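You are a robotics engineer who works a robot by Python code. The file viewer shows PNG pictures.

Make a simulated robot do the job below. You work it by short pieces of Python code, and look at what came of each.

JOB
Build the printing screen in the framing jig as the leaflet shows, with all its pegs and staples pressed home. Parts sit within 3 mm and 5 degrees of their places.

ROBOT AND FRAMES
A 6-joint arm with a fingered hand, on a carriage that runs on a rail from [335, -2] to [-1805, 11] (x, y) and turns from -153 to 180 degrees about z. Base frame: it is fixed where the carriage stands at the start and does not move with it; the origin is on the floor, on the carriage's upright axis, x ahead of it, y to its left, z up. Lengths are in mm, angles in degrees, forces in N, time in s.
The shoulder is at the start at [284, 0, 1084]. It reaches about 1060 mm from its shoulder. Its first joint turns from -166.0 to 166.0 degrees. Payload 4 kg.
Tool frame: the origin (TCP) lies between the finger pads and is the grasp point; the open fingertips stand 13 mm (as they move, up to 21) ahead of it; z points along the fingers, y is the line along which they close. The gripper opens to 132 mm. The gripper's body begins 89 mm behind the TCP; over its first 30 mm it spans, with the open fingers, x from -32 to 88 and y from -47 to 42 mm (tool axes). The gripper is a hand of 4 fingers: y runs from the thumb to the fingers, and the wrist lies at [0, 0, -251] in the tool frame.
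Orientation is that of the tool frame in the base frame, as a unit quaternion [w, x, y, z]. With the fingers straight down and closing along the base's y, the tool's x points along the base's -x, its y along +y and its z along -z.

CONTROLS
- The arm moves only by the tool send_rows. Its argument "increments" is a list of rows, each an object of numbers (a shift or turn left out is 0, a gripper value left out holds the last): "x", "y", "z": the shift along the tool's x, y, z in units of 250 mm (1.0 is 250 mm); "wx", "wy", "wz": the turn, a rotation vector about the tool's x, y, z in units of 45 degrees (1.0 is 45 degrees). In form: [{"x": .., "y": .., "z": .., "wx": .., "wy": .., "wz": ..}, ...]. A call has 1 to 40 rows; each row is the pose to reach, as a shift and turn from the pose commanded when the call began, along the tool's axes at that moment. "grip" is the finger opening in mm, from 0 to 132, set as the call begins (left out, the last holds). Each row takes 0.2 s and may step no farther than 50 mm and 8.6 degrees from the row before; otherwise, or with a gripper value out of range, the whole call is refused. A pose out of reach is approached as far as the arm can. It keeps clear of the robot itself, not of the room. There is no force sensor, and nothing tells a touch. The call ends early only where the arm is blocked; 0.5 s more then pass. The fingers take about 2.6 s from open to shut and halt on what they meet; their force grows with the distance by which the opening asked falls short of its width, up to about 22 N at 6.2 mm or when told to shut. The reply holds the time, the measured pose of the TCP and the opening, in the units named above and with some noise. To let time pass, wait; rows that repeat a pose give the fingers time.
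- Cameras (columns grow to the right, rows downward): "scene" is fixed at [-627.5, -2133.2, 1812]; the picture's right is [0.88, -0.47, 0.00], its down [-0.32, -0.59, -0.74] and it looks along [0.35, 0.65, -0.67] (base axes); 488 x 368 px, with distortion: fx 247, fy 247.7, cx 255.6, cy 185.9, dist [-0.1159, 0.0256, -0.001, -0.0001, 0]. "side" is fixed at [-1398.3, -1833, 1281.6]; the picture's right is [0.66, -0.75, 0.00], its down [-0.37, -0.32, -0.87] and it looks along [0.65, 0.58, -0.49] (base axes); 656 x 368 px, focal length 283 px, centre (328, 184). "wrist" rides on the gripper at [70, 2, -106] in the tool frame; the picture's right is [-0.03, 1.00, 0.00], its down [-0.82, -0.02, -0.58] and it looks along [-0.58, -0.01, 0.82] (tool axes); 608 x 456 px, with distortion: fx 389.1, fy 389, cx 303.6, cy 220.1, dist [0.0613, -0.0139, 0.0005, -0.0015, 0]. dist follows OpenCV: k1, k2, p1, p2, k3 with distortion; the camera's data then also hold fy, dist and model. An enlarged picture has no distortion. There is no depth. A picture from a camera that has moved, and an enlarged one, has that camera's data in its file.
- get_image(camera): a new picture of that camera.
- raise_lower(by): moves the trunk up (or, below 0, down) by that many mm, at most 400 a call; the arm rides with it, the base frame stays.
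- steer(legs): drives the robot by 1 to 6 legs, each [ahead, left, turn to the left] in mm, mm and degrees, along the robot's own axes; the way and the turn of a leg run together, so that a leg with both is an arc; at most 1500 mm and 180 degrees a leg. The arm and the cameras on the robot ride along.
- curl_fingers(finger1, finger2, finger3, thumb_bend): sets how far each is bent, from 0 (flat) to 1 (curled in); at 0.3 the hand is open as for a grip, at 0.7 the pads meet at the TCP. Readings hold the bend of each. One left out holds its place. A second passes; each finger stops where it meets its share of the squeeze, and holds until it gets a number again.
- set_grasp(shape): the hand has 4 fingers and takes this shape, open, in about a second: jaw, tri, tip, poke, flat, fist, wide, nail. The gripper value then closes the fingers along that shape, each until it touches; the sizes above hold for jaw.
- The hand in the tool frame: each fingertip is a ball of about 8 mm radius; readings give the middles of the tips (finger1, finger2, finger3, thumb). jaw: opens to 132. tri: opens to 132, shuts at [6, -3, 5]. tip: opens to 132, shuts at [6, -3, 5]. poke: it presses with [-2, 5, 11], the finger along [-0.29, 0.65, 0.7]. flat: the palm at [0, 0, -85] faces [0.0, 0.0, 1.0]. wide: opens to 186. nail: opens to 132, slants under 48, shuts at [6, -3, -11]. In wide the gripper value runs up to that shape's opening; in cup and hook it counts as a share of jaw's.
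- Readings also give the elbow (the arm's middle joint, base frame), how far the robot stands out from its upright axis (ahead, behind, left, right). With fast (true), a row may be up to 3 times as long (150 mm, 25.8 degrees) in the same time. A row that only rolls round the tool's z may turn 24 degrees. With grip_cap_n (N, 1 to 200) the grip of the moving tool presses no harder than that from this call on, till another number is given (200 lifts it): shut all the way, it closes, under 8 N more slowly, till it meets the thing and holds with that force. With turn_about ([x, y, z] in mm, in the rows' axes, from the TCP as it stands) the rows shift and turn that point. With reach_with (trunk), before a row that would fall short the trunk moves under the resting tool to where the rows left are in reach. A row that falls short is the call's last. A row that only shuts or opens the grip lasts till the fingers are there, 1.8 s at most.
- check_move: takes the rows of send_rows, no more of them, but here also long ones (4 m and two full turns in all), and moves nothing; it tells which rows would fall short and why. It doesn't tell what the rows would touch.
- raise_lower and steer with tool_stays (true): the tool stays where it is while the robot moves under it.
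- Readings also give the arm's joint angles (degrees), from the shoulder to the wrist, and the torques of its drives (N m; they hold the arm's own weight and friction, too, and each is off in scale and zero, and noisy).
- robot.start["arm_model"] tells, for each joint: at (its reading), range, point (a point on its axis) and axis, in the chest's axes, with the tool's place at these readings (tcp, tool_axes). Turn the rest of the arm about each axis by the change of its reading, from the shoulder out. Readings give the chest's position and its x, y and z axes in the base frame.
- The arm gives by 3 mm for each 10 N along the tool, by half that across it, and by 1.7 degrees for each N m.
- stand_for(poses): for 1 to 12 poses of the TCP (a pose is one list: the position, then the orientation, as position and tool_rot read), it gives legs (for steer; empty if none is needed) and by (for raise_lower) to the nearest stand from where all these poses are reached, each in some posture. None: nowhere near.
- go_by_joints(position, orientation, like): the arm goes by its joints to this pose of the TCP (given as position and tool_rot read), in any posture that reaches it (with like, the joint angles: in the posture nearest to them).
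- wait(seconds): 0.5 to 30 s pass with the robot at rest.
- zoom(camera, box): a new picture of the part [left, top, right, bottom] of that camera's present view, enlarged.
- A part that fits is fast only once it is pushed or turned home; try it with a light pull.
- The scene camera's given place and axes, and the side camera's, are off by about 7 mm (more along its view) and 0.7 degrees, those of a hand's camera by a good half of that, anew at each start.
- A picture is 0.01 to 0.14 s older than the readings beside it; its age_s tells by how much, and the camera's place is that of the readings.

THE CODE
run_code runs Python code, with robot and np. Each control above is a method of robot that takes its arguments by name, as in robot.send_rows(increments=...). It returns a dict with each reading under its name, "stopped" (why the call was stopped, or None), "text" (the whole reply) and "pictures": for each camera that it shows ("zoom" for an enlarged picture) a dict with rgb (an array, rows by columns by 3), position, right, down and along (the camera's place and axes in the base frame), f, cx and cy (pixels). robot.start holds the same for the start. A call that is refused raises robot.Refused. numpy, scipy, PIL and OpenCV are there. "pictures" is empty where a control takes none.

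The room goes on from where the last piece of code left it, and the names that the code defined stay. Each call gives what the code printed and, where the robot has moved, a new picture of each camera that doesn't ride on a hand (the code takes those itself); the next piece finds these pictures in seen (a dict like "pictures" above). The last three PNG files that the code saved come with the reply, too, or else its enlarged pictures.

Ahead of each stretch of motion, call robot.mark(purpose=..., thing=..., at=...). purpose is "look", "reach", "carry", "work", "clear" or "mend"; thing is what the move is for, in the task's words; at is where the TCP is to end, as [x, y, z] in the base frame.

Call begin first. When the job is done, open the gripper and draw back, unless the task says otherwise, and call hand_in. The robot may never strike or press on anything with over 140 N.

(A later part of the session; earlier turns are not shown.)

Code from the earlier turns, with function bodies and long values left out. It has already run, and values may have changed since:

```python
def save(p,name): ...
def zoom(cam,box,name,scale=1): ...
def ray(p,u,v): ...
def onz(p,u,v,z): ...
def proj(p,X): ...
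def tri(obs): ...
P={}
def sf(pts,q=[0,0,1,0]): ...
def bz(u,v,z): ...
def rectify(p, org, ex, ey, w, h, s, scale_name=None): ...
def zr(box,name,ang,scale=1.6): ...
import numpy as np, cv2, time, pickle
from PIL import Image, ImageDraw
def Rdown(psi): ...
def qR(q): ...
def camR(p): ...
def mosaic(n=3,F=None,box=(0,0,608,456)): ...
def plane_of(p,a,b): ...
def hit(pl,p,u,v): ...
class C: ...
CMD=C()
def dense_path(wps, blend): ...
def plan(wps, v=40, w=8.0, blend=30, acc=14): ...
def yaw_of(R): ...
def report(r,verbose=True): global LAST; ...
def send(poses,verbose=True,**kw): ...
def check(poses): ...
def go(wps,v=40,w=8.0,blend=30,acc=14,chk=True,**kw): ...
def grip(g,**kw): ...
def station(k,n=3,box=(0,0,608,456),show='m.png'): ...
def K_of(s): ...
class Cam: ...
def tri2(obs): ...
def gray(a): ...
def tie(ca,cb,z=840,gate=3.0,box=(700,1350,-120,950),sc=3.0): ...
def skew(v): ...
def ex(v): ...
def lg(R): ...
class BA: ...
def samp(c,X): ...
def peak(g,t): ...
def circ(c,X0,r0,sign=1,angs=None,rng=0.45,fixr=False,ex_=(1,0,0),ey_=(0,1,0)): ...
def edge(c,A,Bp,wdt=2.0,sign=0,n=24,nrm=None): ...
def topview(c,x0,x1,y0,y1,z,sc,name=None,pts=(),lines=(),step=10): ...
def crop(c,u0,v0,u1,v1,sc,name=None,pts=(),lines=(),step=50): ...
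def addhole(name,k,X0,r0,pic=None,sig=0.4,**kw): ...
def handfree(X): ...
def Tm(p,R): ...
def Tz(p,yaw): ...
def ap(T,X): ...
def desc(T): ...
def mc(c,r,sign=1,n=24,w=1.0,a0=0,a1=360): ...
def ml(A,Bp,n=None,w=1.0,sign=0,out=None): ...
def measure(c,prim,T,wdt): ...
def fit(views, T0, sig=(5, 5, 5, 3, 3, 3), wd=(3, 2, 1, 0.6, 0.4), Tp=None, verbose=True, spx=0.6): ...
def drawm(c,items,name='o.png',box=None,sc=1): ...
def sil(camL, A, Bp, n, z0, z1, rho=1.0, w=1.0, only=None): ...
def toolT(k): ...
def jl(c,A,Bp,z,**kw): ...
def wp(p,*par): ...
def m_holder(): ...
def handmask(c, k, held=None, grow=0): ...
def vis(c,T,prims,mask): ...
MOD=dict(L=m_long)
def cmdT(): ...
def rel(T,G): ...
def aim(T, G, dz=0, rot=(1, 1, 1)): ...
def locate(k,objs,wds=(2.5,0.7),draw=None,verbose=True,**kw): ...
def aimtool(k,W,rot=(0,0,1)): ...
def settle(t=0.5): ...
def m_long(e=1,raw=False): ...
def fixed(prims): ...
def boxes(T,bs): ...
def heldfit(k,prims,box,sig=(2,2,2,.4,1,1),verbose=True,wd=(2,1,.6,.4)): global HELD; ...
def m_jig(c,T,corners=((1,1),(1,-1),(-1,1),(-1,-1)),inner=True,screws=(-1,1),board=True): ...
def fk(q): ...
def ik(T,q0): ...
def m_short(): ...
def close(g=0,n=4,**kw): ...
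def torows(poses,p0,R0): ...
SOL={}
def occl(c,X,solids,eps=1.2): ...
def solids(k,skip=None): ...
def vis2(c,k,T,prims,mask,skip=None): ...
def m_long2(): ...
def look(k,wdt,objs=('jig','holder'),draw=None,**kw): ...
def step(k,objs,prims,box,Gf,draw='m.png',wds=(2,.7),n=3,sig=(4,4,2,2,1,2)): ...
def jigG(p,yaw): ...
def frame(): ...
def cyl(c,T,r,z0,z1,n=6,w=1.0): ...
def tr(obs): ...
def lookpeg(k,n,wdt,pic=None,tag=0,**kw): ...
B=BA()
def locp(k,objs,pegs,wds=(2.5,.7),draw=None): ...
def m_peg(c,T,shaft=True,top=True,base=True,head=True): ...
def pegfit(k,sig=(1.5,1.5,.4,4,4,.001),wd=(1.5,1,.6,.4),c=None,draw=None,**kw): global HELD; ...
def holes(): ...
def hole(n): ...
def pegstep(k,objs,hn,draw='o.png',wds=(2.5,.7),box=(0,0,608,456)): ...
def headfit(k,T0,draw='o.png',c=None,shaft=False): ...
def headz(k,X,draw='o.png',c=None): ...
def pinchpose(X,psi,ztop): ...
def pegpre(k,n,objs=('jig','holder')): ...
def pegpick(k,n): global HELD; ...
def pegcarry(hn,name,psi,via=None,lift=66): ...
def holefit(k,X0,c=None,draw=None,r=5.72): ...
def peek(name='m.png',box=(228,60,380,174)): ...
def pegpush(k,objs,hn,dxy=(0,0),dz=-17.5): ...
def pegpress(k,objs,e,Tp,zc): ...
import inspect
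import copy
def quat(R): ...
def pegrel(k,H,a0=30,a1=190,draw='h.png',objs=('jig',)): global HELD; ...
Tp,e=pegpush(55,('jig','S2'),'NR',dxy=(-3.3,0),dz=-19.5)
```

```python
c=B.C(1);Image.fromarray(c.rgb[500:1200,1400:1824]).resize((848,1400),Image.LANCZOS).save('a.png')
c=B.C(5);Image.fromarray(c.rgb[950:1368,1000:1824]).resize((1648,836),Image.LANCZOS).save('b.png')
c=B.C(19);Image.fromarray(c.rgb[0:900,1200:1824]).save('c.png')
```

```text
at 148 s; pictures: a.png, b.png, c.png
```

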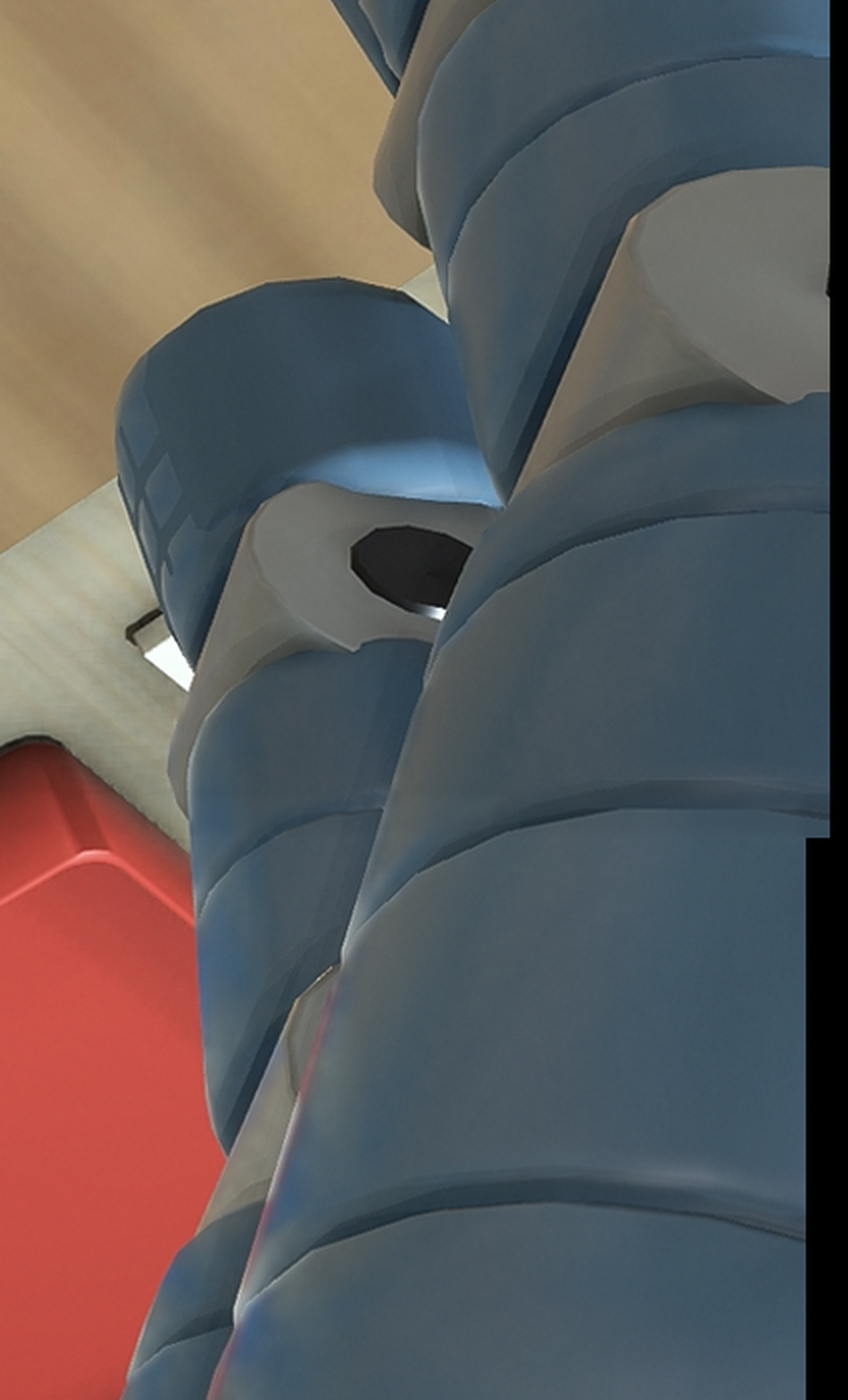

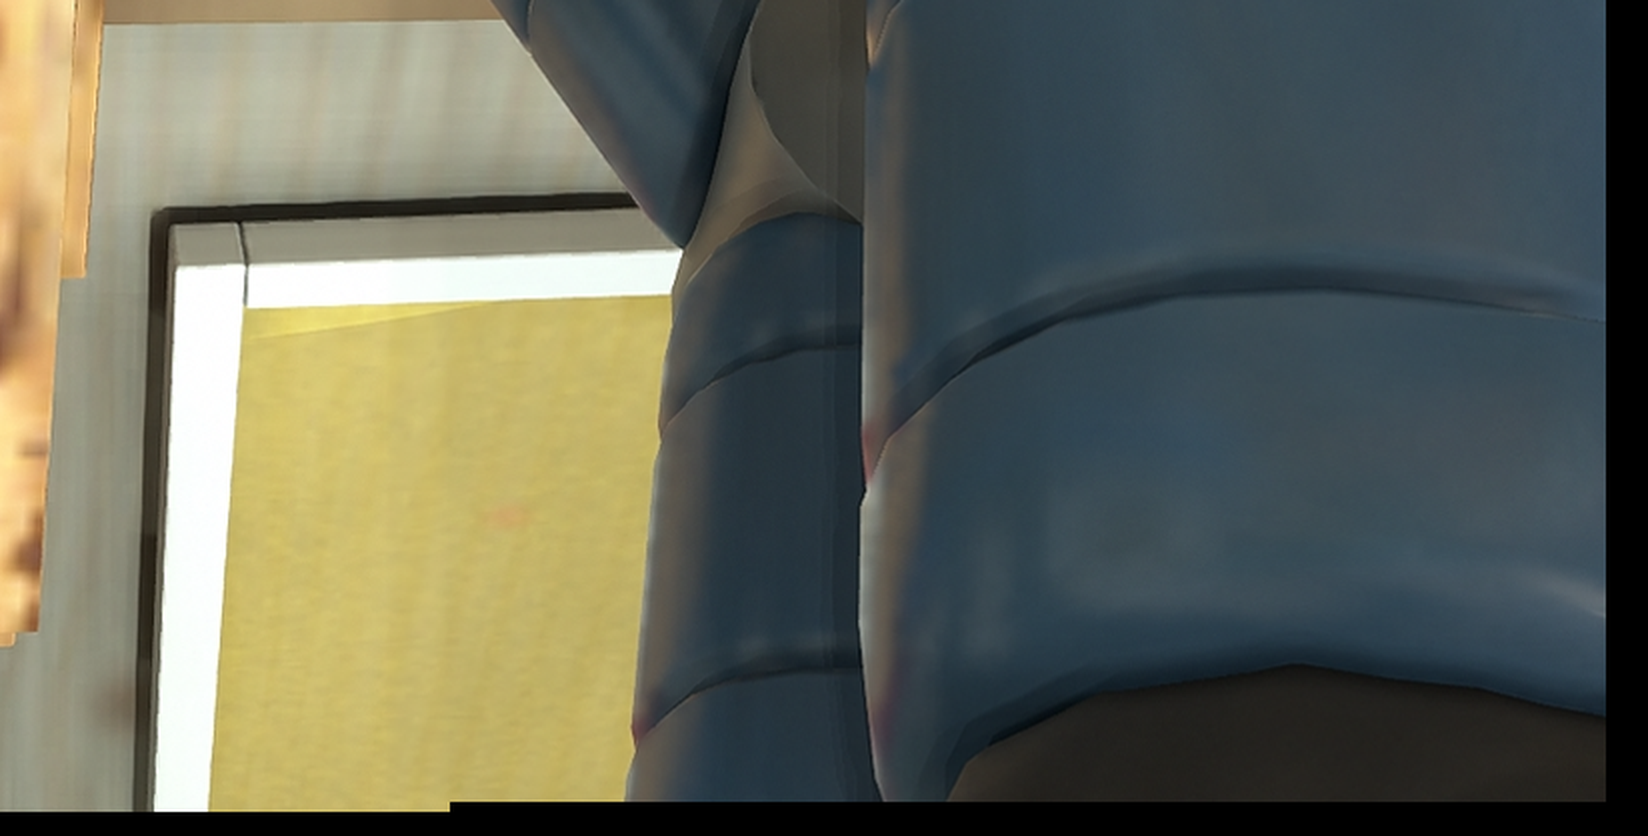

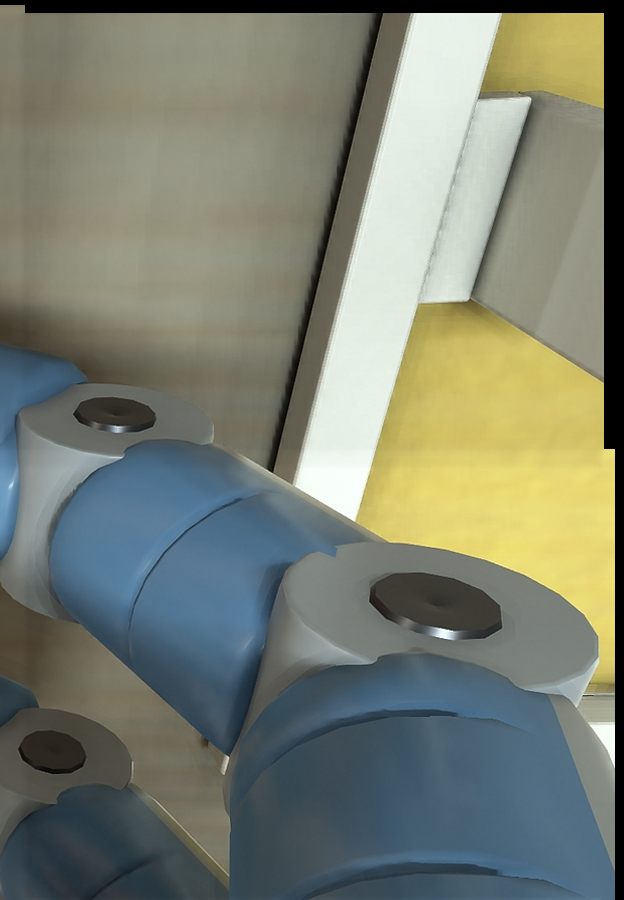

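```python
print({k:type(v) for k,v in P.items()})
pz=zoom('side',[255,50,365,100],'a.png',scale=2)
pz2=zoom('scene',[235,50,315,95],'b.png',scale=2)
import os;print(sorted(os.listdir('.')))
```

```text
{'w0': <class 'dict'>, 'w0a': <class 'dict'>, 'w0b': <class 'dict'>, 'sd0': <class 'dict'>, 'sc0': <class 'dict'>, 'w1': <class 'dict'>, 'w1pegs': <class 'dict'>, 'w1bars': <class 'dict'>, 'w1st': <class 'dict'>, 'w1jig': <class 'dict'>, 'st40': <class 'dict'>}
['.link', '.mark', '.new', '.shown', 'a.png', 'b.png', 'c.png', 'h.png', 'm.png', 'm0.png', 'now.json', 'o.png', 'o2.png', 'pics', 'printed.txt', 't1.png', 't2.png', 'w0.png', 'w1.png', 'z1.png', 'z2.png', 'z3.png']
at 148 s; pictures: a.png, b.png
```

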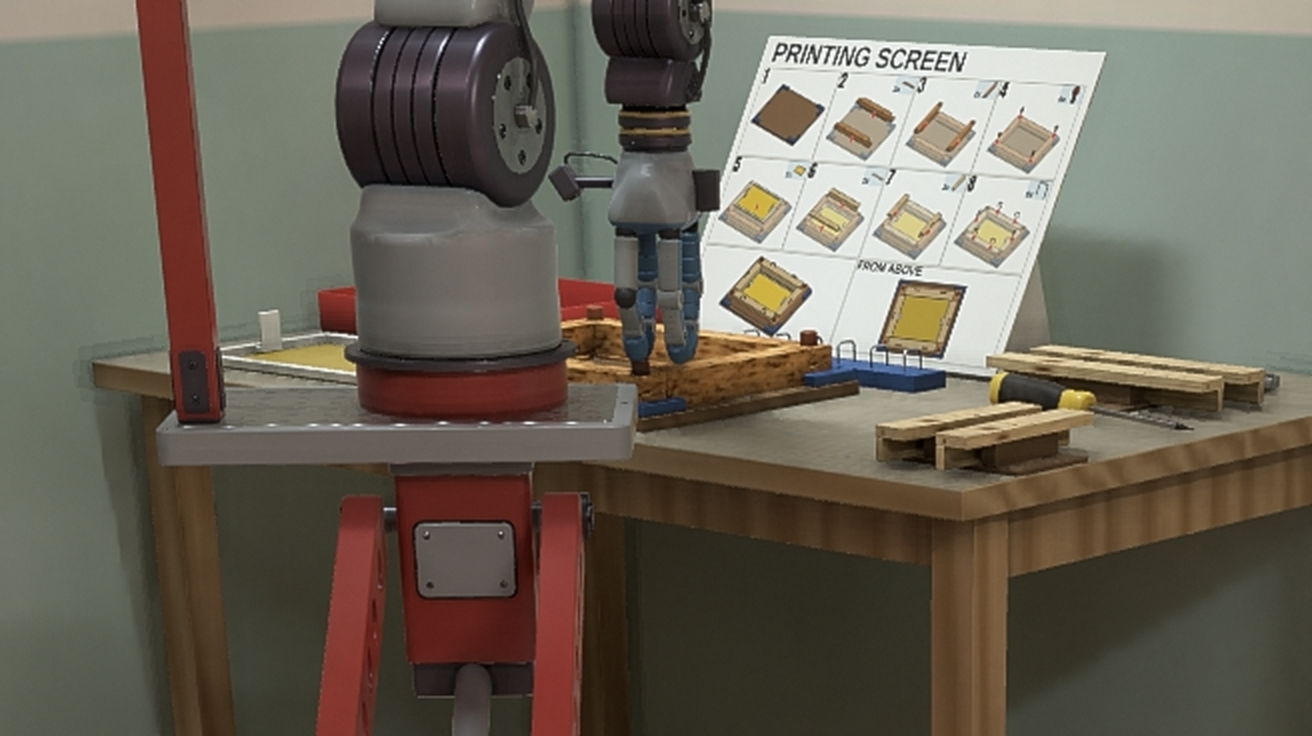

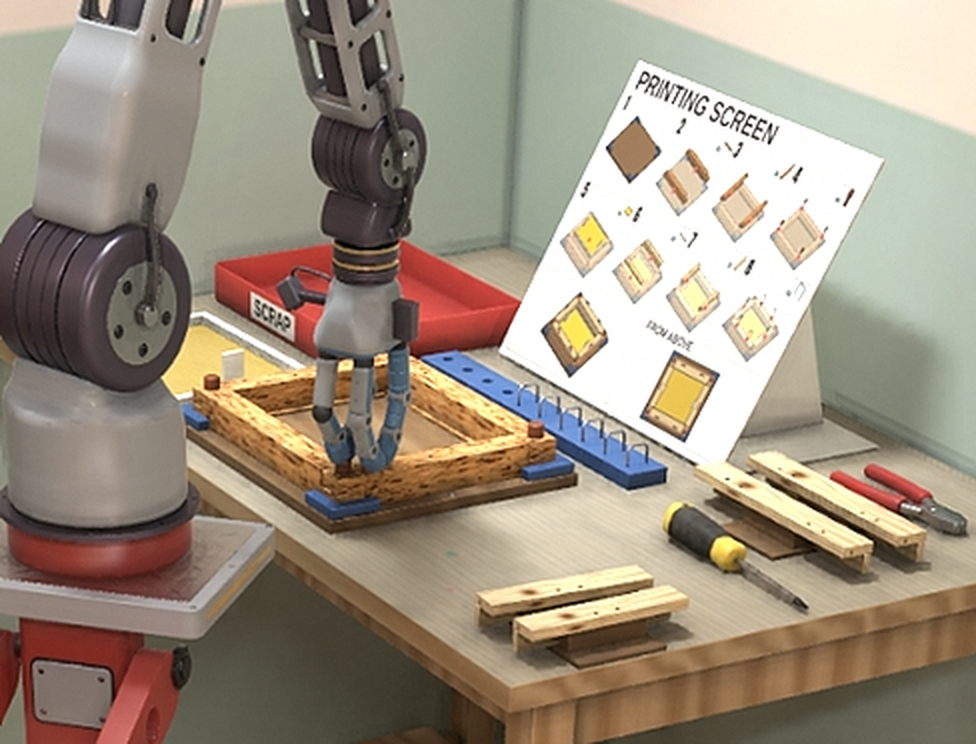

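```python
robot.mark(purpose='reach',thing='mesh',at=[845,680,868])
p0=CMD.p.copy();R0=CMD.R.copy()
r=send([(p0+[0,0,dz],R0) for dz in (5,11,18)],verbose=False)
r=go([(p0+[2,8,55],R0),([790,445,1005],Rdown(0))],v=[20,36],blend=25,grip=32)
s=station(57);B.add_station(57,s)
```

```text
t 151.2 cmd [ 790.  445. 1005.] yaw -0.00 | dp [-0.3 -2.1 -1.5] dr [-0.11 -0.11  0.  ] | w 31.6 stopped None chest [456.3, 192.4, 1085.1] 
   tips [[18.6, 23.8, 5.0], [-18.1, 23.3, 4.8], [-18.1, -24.0, 5.0], [17.9, -23.5, 5.1]] 
   q [6.2, 11.4, 0.0, 123.4, -0.2, 45.2, -52.9] tau [-0.92, -13.37, 0.3, -7.33, 0.02, 0.12, 0.08]
cam in cmd tool [  69.6   -1.  -105. ] [0.25 0.03 0.03]
at 151 s; pictures: scene, side, m.png
```

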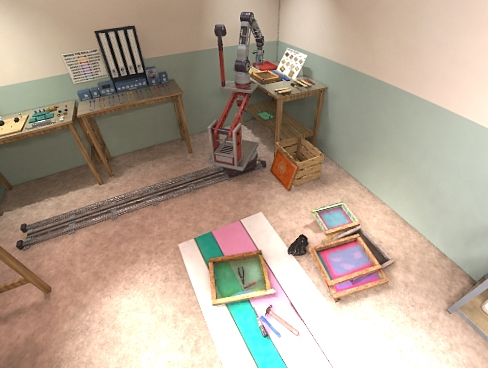

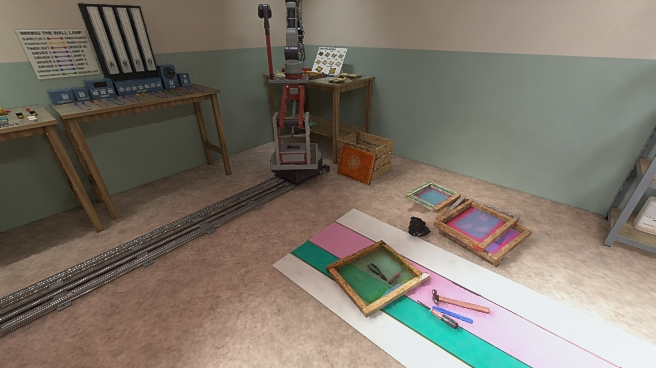

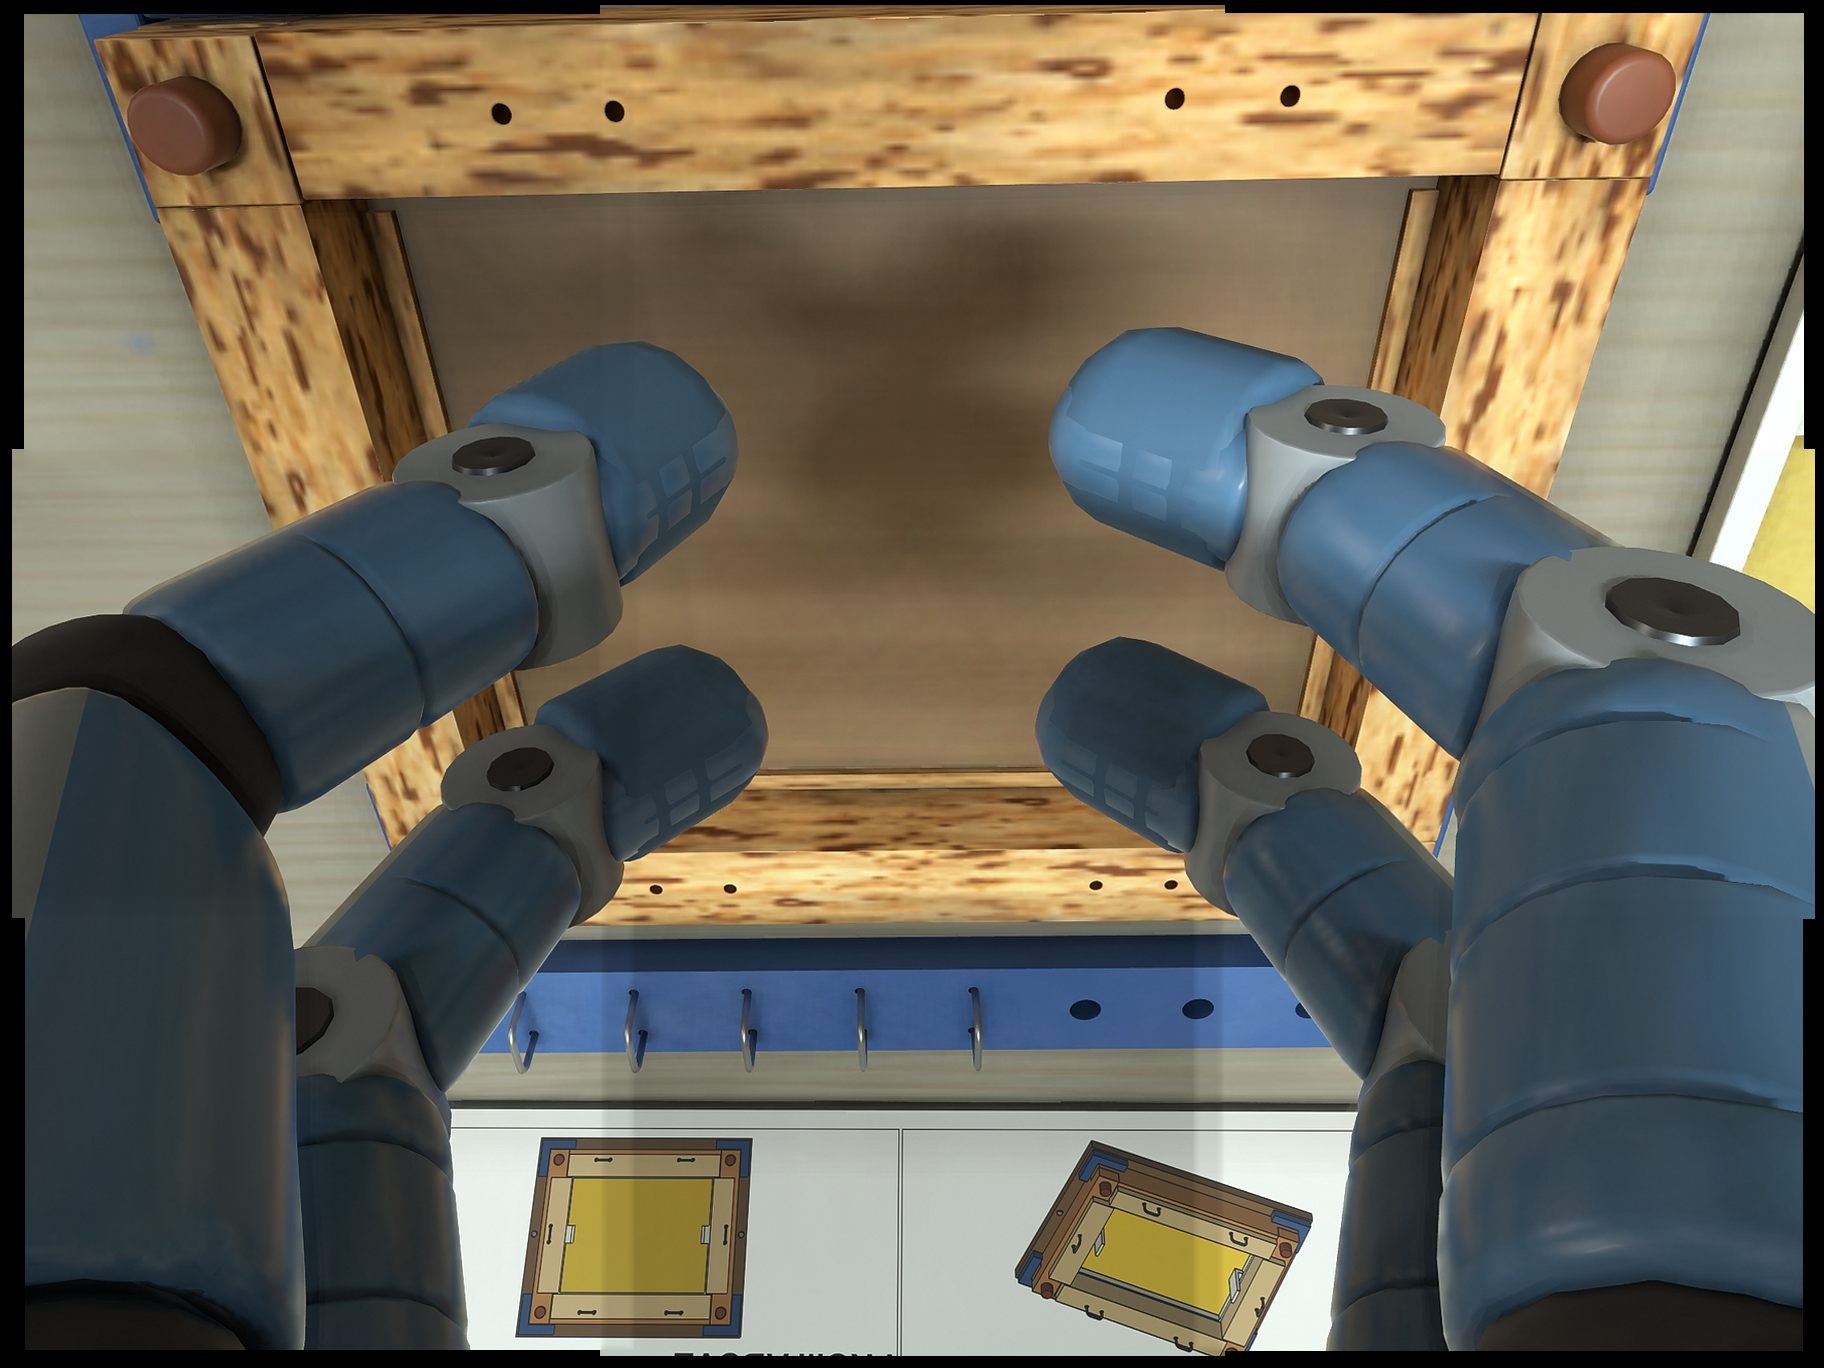

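```python
FR=('L1p','L2p','S1p','S2p')
for n in ('L1','L2','S1','S2'):
    B.obj[n+'p']=copy.deepcopy(B.obj[n]);b_=SOL[n];SOL[n]=(b_[0],b_[1],56);SOL[n+'p']=(b_[0],57,1e9)
locate(57,FR+('holder',),wds=(2.5,1.2,.7),draw='m.png')
def frame2():
    o=B.obj;cs=[o[n]['T'][:3,3] for n in FR];c0=np.mean(cs,0)
    a=np.degrees(np.arctan2(cs[0][1]-cs[1][1],cs[0][0]-cs[1][0]));b=np.degrees(np.arctan2(cs[2][1]-cs[3][1],cs[2][0]-cs[3][0]))-90
    TF=Tz(c0,(a+b)/2);print('frame',desc(TF),a,b)
    for n,(p,aa) in dict(L1p=([105,0,0],90),L2p=([-105,0,0],-90),S1p=([0,135,0],180),S2p=([0,-135,0],0)).items(): print(n,rel(o[n]['T'],TF@Tz(p,aa)),desc(o[n]['T']))
    return TF
TF=frame2();print(desc(B.obj['jig']['T']))
P['p57a']=zoom('wrist',[10,0,112,76],'a.png',scale=1.5);P['p57b']=zoom('wrist',[490,0,592,76],'b.png',scale=1.5)
```

```text
mount [1.89 2.47 1.87] [ 0.81 -0.19 -0.08]
57 -rep [0.14 1.05 0.11] [ 0.09 -0.06  0.02] -read [0.59 0.35 0.45]  tool-cmd [ 0.29 -1.75 -1.05] [-0.16 -0.02 -0.  ]
('L1p', 57, 0) [(9, 0.1), (24, -0.0), (24, -0.0), (57, -0.0), (38, -0.4), (23, 0.2)]
('L2p', 57, 0) [(24, -0.0), (24, -0.1), (24, -0.1), (24, -0.1), (60, 0.4), (79, -0.2), (9, 0.8), (72, 0.2), (9, -0.9), (2, -0.0), (3, -3.0)]
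('S1p', 57, 0) []
('S2p', 57, 0) [(19, 0.1), (16, -0.1), (9, -0.1), (13, -0.1)]
('holder', 57, 0) [(24, -0.1), (24, -0.1), (90, 0.0), (73, -0.0)]
frame p [802.13 440.43 863.89] rpy [ 0.    0.   21.77] -0.45255033233835634 43.98835918987888
L1p off [ 74.29 -40.34   0.02] deg [ -0.    0.  -22.1] p [973.93 439.03 863.91] rpy [ 0.    0.   89.66]
L2p off [58.11 39.2   0.07] deg [  0.    -0.   -22.01] p [762.73 440.69 863.96] rpy [  0.    -0.   -90.24]
S1p off [-147.97   11.77   -0.02] deg [ -0.    -0.   -22.39] p [604.09 577.57 863.87] rpy [  0.     0.   179.38]
S2p off [ 15.57 -10.63  -0.07] deg [  0.    -0.   -22.18] p [867.76 304.43 863.83] rpy [ 0.   -0.   -0.42]
p [868.12 439.55 834.26] rpy [-0.02  0.01 -0.38]
at 151 s; pictures: m.png, a.png, b.png
```

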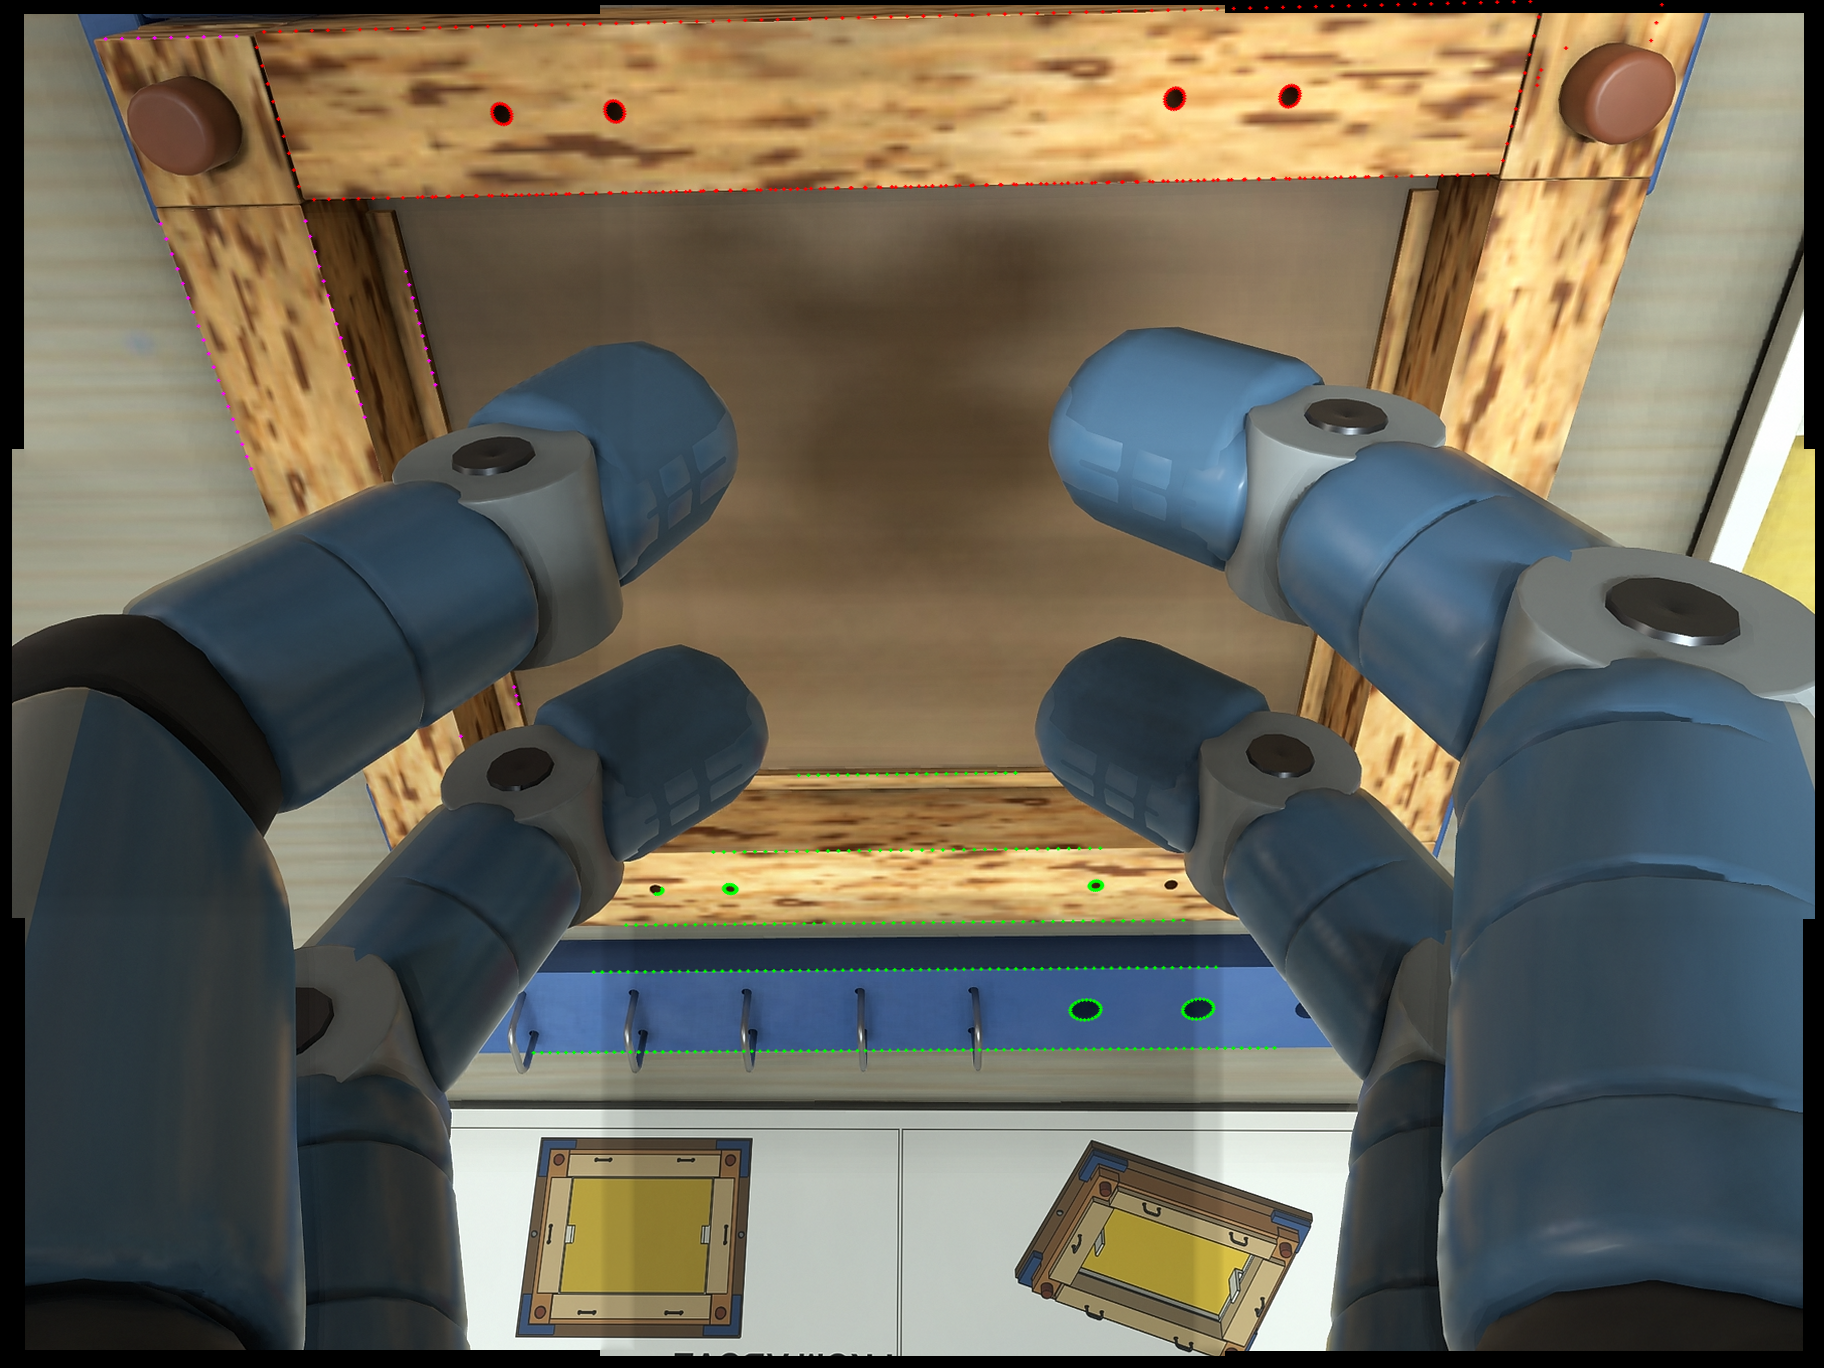

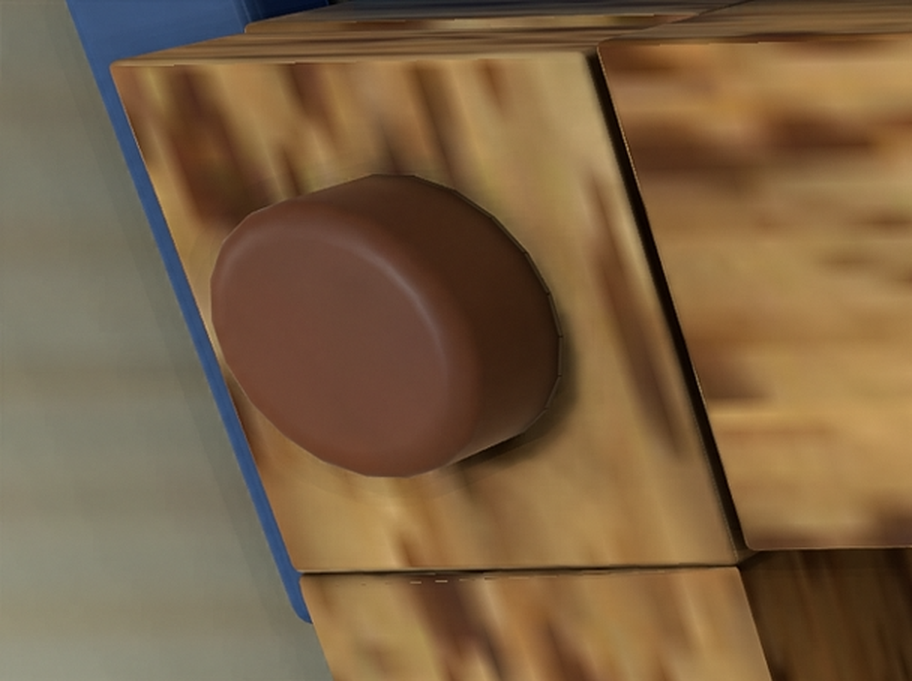

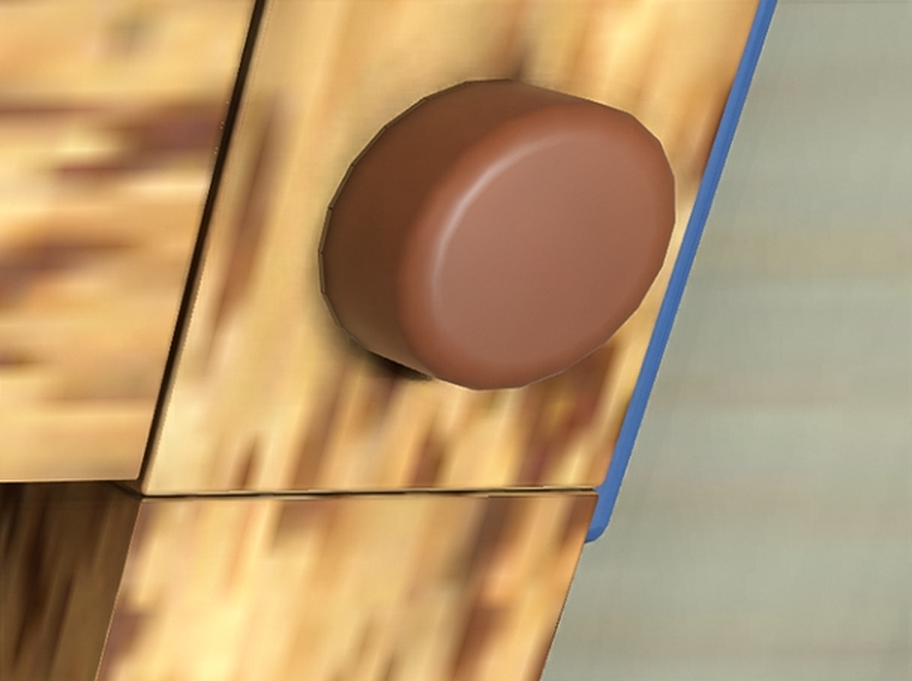

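```python
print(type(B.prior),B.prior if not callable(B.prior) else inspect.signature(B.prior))
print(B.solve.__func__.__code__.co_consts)
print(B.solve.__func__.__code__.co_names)
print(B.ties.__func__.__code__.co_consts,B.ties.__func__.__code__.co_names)
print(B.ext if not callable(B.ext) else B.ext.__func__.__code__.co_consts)
print(type(B.eo),list(B.eo.keys())[-6:] if isinstance(B.eo,dict) else None)
import glob;print(glob.glob('pics/*')[:5])
```

```text
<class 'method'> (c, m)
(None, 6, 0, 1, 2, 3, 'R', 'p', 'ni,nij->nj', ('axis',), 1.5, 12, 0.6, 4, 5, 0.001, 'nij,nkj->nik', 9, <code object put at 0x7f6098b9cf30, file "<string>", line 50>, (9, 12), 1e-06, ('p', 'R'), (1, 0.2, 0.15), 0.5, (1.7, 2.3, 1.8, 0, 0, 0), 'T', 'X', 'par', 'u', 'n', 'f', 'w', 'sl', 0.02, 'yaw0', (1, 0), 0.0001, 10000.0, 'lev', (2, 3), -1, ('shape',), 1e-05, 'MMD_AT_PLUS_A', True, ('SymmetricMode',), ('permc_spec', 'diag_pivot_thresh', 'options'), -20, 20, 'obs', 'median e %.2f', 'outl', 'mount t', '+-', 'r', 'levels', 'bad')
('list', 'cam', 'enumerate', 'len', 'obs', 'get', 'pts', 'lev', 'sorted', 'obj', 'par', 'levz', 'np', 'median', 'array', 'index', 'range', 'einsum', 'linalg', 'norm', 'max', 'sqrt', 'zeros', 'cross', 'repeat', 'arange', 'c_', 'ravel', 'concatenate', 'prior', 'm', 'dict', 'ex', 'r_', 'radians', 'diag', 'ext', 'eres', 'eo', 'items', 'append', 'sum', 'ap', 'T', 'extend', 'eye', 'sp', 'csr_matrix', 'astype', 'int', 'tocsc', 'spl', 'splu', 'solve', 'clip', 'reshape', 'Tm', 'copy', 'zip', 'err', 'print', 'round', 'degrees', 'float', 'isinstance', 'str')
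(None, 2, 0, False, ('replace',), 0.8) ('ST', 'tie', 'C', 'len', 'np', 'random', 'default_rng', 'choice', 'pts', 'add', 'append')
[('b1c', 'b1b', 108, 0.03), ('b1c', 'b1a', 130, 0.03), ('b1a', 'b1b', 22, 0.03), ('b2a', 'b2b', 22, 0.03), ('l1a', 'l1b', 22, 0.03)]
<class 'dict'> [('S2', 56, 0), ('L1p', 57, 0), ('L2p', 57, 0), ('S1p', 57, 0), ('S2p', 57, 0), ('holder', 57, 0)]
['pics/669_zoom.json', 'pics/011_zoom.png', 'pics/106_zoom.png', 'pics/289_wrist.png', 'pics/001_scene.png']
at 151 s; pictures: none, as the robot has not moved
```

```python
def m_short2(): return m_short()+[ml((x,-13,0),(x,13,0),w=.35) for x in (-90,90)]
MOD['S']=m_short2
B.obj['S1p']['T']=B.obj['S1']['T'].copy()
locate(57,FR+('holder',),wds=(1.5,.7),draw=None)
TF=frame2()
r=go([([808,640,985],Rdown(0))],v=40)
s=station(58);B.add_station(58,s)
```

```text
mount [1.89 2.47 1.87] [ 0.81 -0.19 -0.08]
57 -rep [0.13 1.01 0.13] [ 0.1  -0.05  0.02] -read [0.57 0.32 0.47]  tool-cmd [ 0.27 -1.78 -1.03] [-0.16 -0.02 -0.  ]
('L1p', 57, 0) [(9, 0.1), (24, 0.0), (24, -0.0), (57, -0.0), (38, -0.4), (23, 0.2)]
('L2p', 57, 0) [(24, -0.0), (24, -0.1), (24, -0.1), (24, -0.1), (60, 0.4), (79, -0.2), (9, 0.8), (72, 0.2), (9, -0.9)]
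('S1p', 57, 0) [(19, 0.4), (15, -0.3), None, (13, 0.0), (8, 0.0)]
('S2p', 57, 0) [(19, 0.1), (16, -0.1), (9, 0.0), (13, -0.1), (8, -0.4)]
('holder', 57, 0) [(24, -0.1), (24, -0.1), (90, 0.0), (73, -0.0)]
frame p [868.46 439.72 863.89] rpy [ 0.    0.   -0.41] -0.4508799515808972 -0.3602701008445024
L1p off [0.47 0.04 0.03] deg [-0.    0.    0.07] p [973.93 439.02 863.92] rpy [ 0.    0.   89.66]
L2p off [-0.76  0.21  0.09] deg [ 0.   -0.    0.17] p [762.71 440.68 863.98] rpy [  0.     0.   -90.24]
S1p off [ 0.04  0.06 -0.07] deg [-0.   -0.   -0.19] p [869.46 574.78 863.82] rpy [  0.     0.   179.41]
S2p off [ 0.25 -0.31 -0.06] deg [ 0.   -0.   -0.01] p [867.76 304.42 863.83] rpy [ 0.   -0.   -0.41]
t 153.1 cmd [808. 640. 985.] yaw -0.00 | dp [-1.8  0.9  1.3] dr [ 0.   -0.23 -0.11] | w 31.6 stopped None chest [456.3, 192.4, 1085.1] 
   tips [[18.6, 23.8, 5.0], [-18.1, 23.3, 4.8], [-18.1, -24.0, 5.0], [17.9, -23.5, 5.1]] 
   q [-8.8, 29.6, 0.0, 97.5, -0.2, 52.7, -37.6] tau [-0.79, -21.76, -0.06, -7.64, 0.06, 0.04, 0.04]
cam in cmd tool [  71.1    1.8 -108.2] [-0.04 -0.25  0.27]
at 153 s; pictures: scene, side, m.png
```

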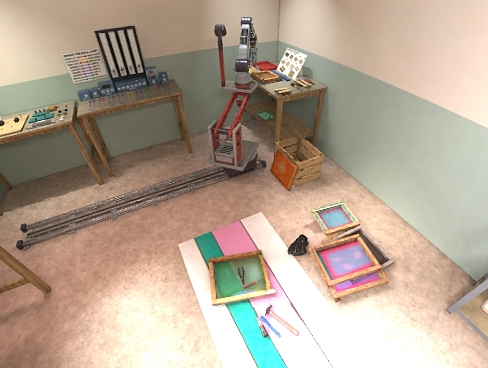

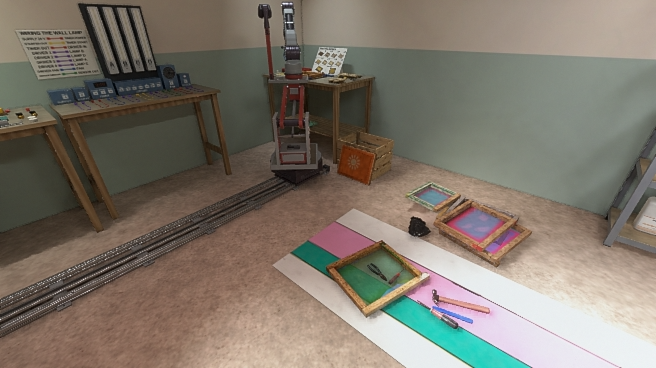

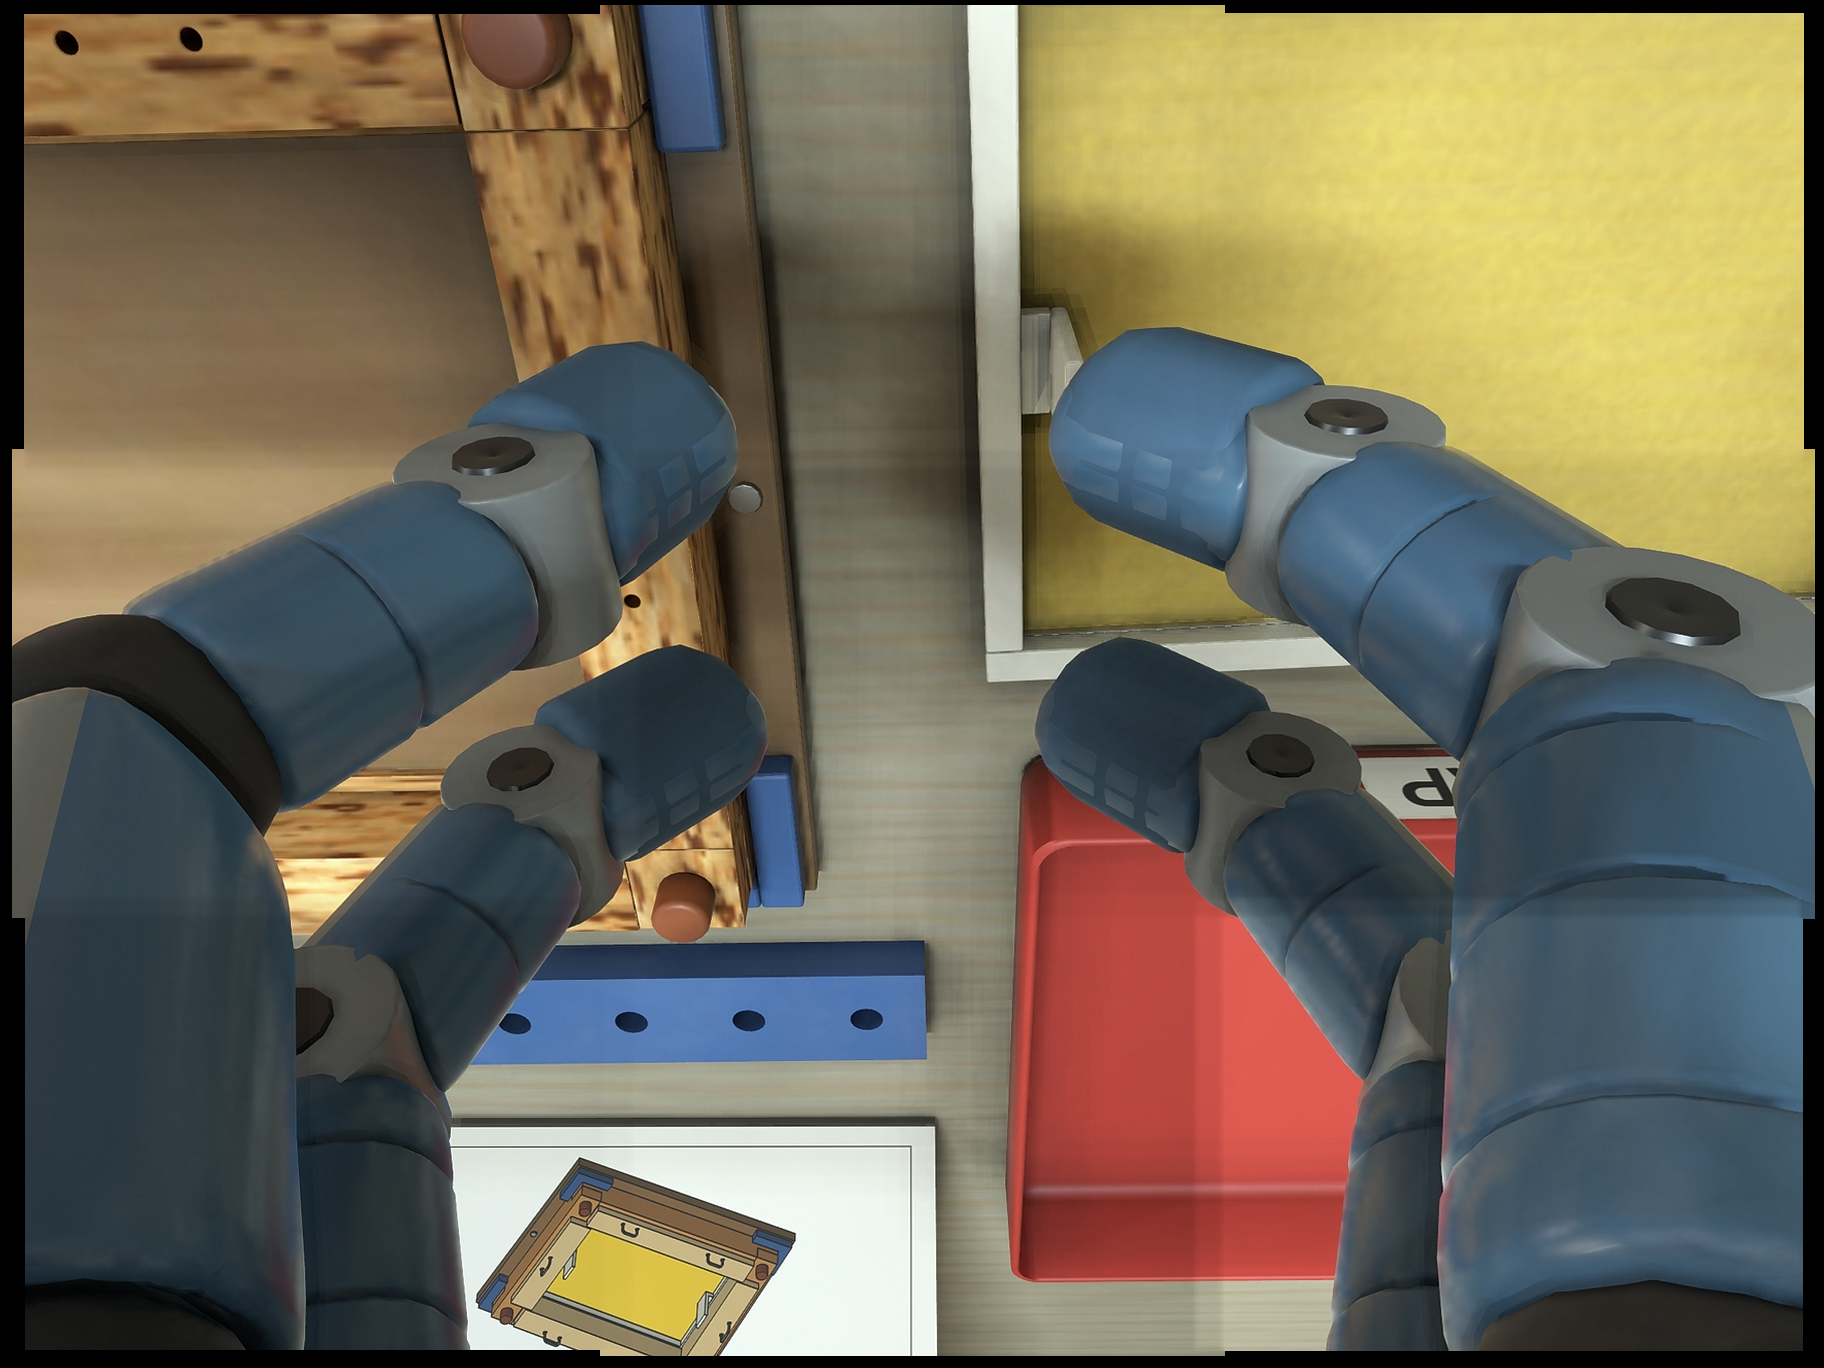

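```python
locate(58,FR+('holder',),wds=(2.5,1.2,.7),draw=None)
TF=frame2()
P['p58t']=zoom('wrist',[305,80,407,156],'a.png',scale=2)
P['p58p']=zoom('wrist',[180,265,282,341],'b.png',scale=1.5)
c=B.C(58);c5=B.C(5);c19=B.C(19)
# outer top corner (+x,-y) of rim
u58=(987.5,681.5);u5=(1000+172/2,950+265/2)
print(tri2([(c,u58),(c5,u5)]))
for z in (828,830,832): print(z,c.onz(u58,z),c5.onz(u5,z))
```

```text
mount [1.89 2.47 1.87] [ 0.81 -0.19 -0.09]
58 -rep [-0.1   0.46 -0.19] [-0.    0.02  0.04] -read [ 0.71 -0.35  0.79]  tool-cmd [-1.09  0.55  2.09] [ 0.04 -0.23 -0.23]
('L1p', 58, 0) [(2, 0.7), (2, -0.4)]
('L2p', 58, 0) [(24, -0.1), (24, -0.1), (27, -0.1), (30, -0.2), (6, 2.6)]
('S1p', 58, 0) [(12, -0.1), (18, 0.1), (16, 0.0), (4, -0.1), (2, -0.6), (8, 1.0)]
('S2p', 58, 0) []
('holder', 58, 0) [(24, -0.1), (24, -0.1), (24, -0.1), (47, 0.0), (37, -0.0), (13, -0.3)]
frame p [868.31 439.72 863.89] rpy [ 0.    0.   -0.37] -0.4507963917730117 -0.2841022878400423
L1p off [ 0.56 -0.03  0.03] deg [-0.    0.    0.03] p [973.87 439.02 863.92] rpy [ 0.    0.   89.67]
L2p off [-0.66  0.29  0.  ] deg [-0.   -0.    0.13] p [762.65 440.68 863.89] rpy [  0.    -0.   -90.24]
S1p off [-0.14  0.04  0.02] deg [-0.    0.   -0.16] p [869.04 574.76 863.9 ] rpy [  0.    -0.   179.48]
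S2p off [ 0.25 -0.29 -0.05] deg [ 0.   -0.   -0.06] p [867.69 304.43 863.83] rpy [ 0.   -0.   -0.42]
(array([928.32, 658.69, 831.97]), [0.18516726935145436, 0.18303457604066098])
828 [931.13 658.88 828.  ] [927.56 664.37 828.  ]
830 [929.69 658.77 830.  ] [927.96 661.54 830.  ]
832 [928.25 658.66 832.  ] [928.36 658.71 832.  ]
at 153 s; pictures: a.png, b.png
```

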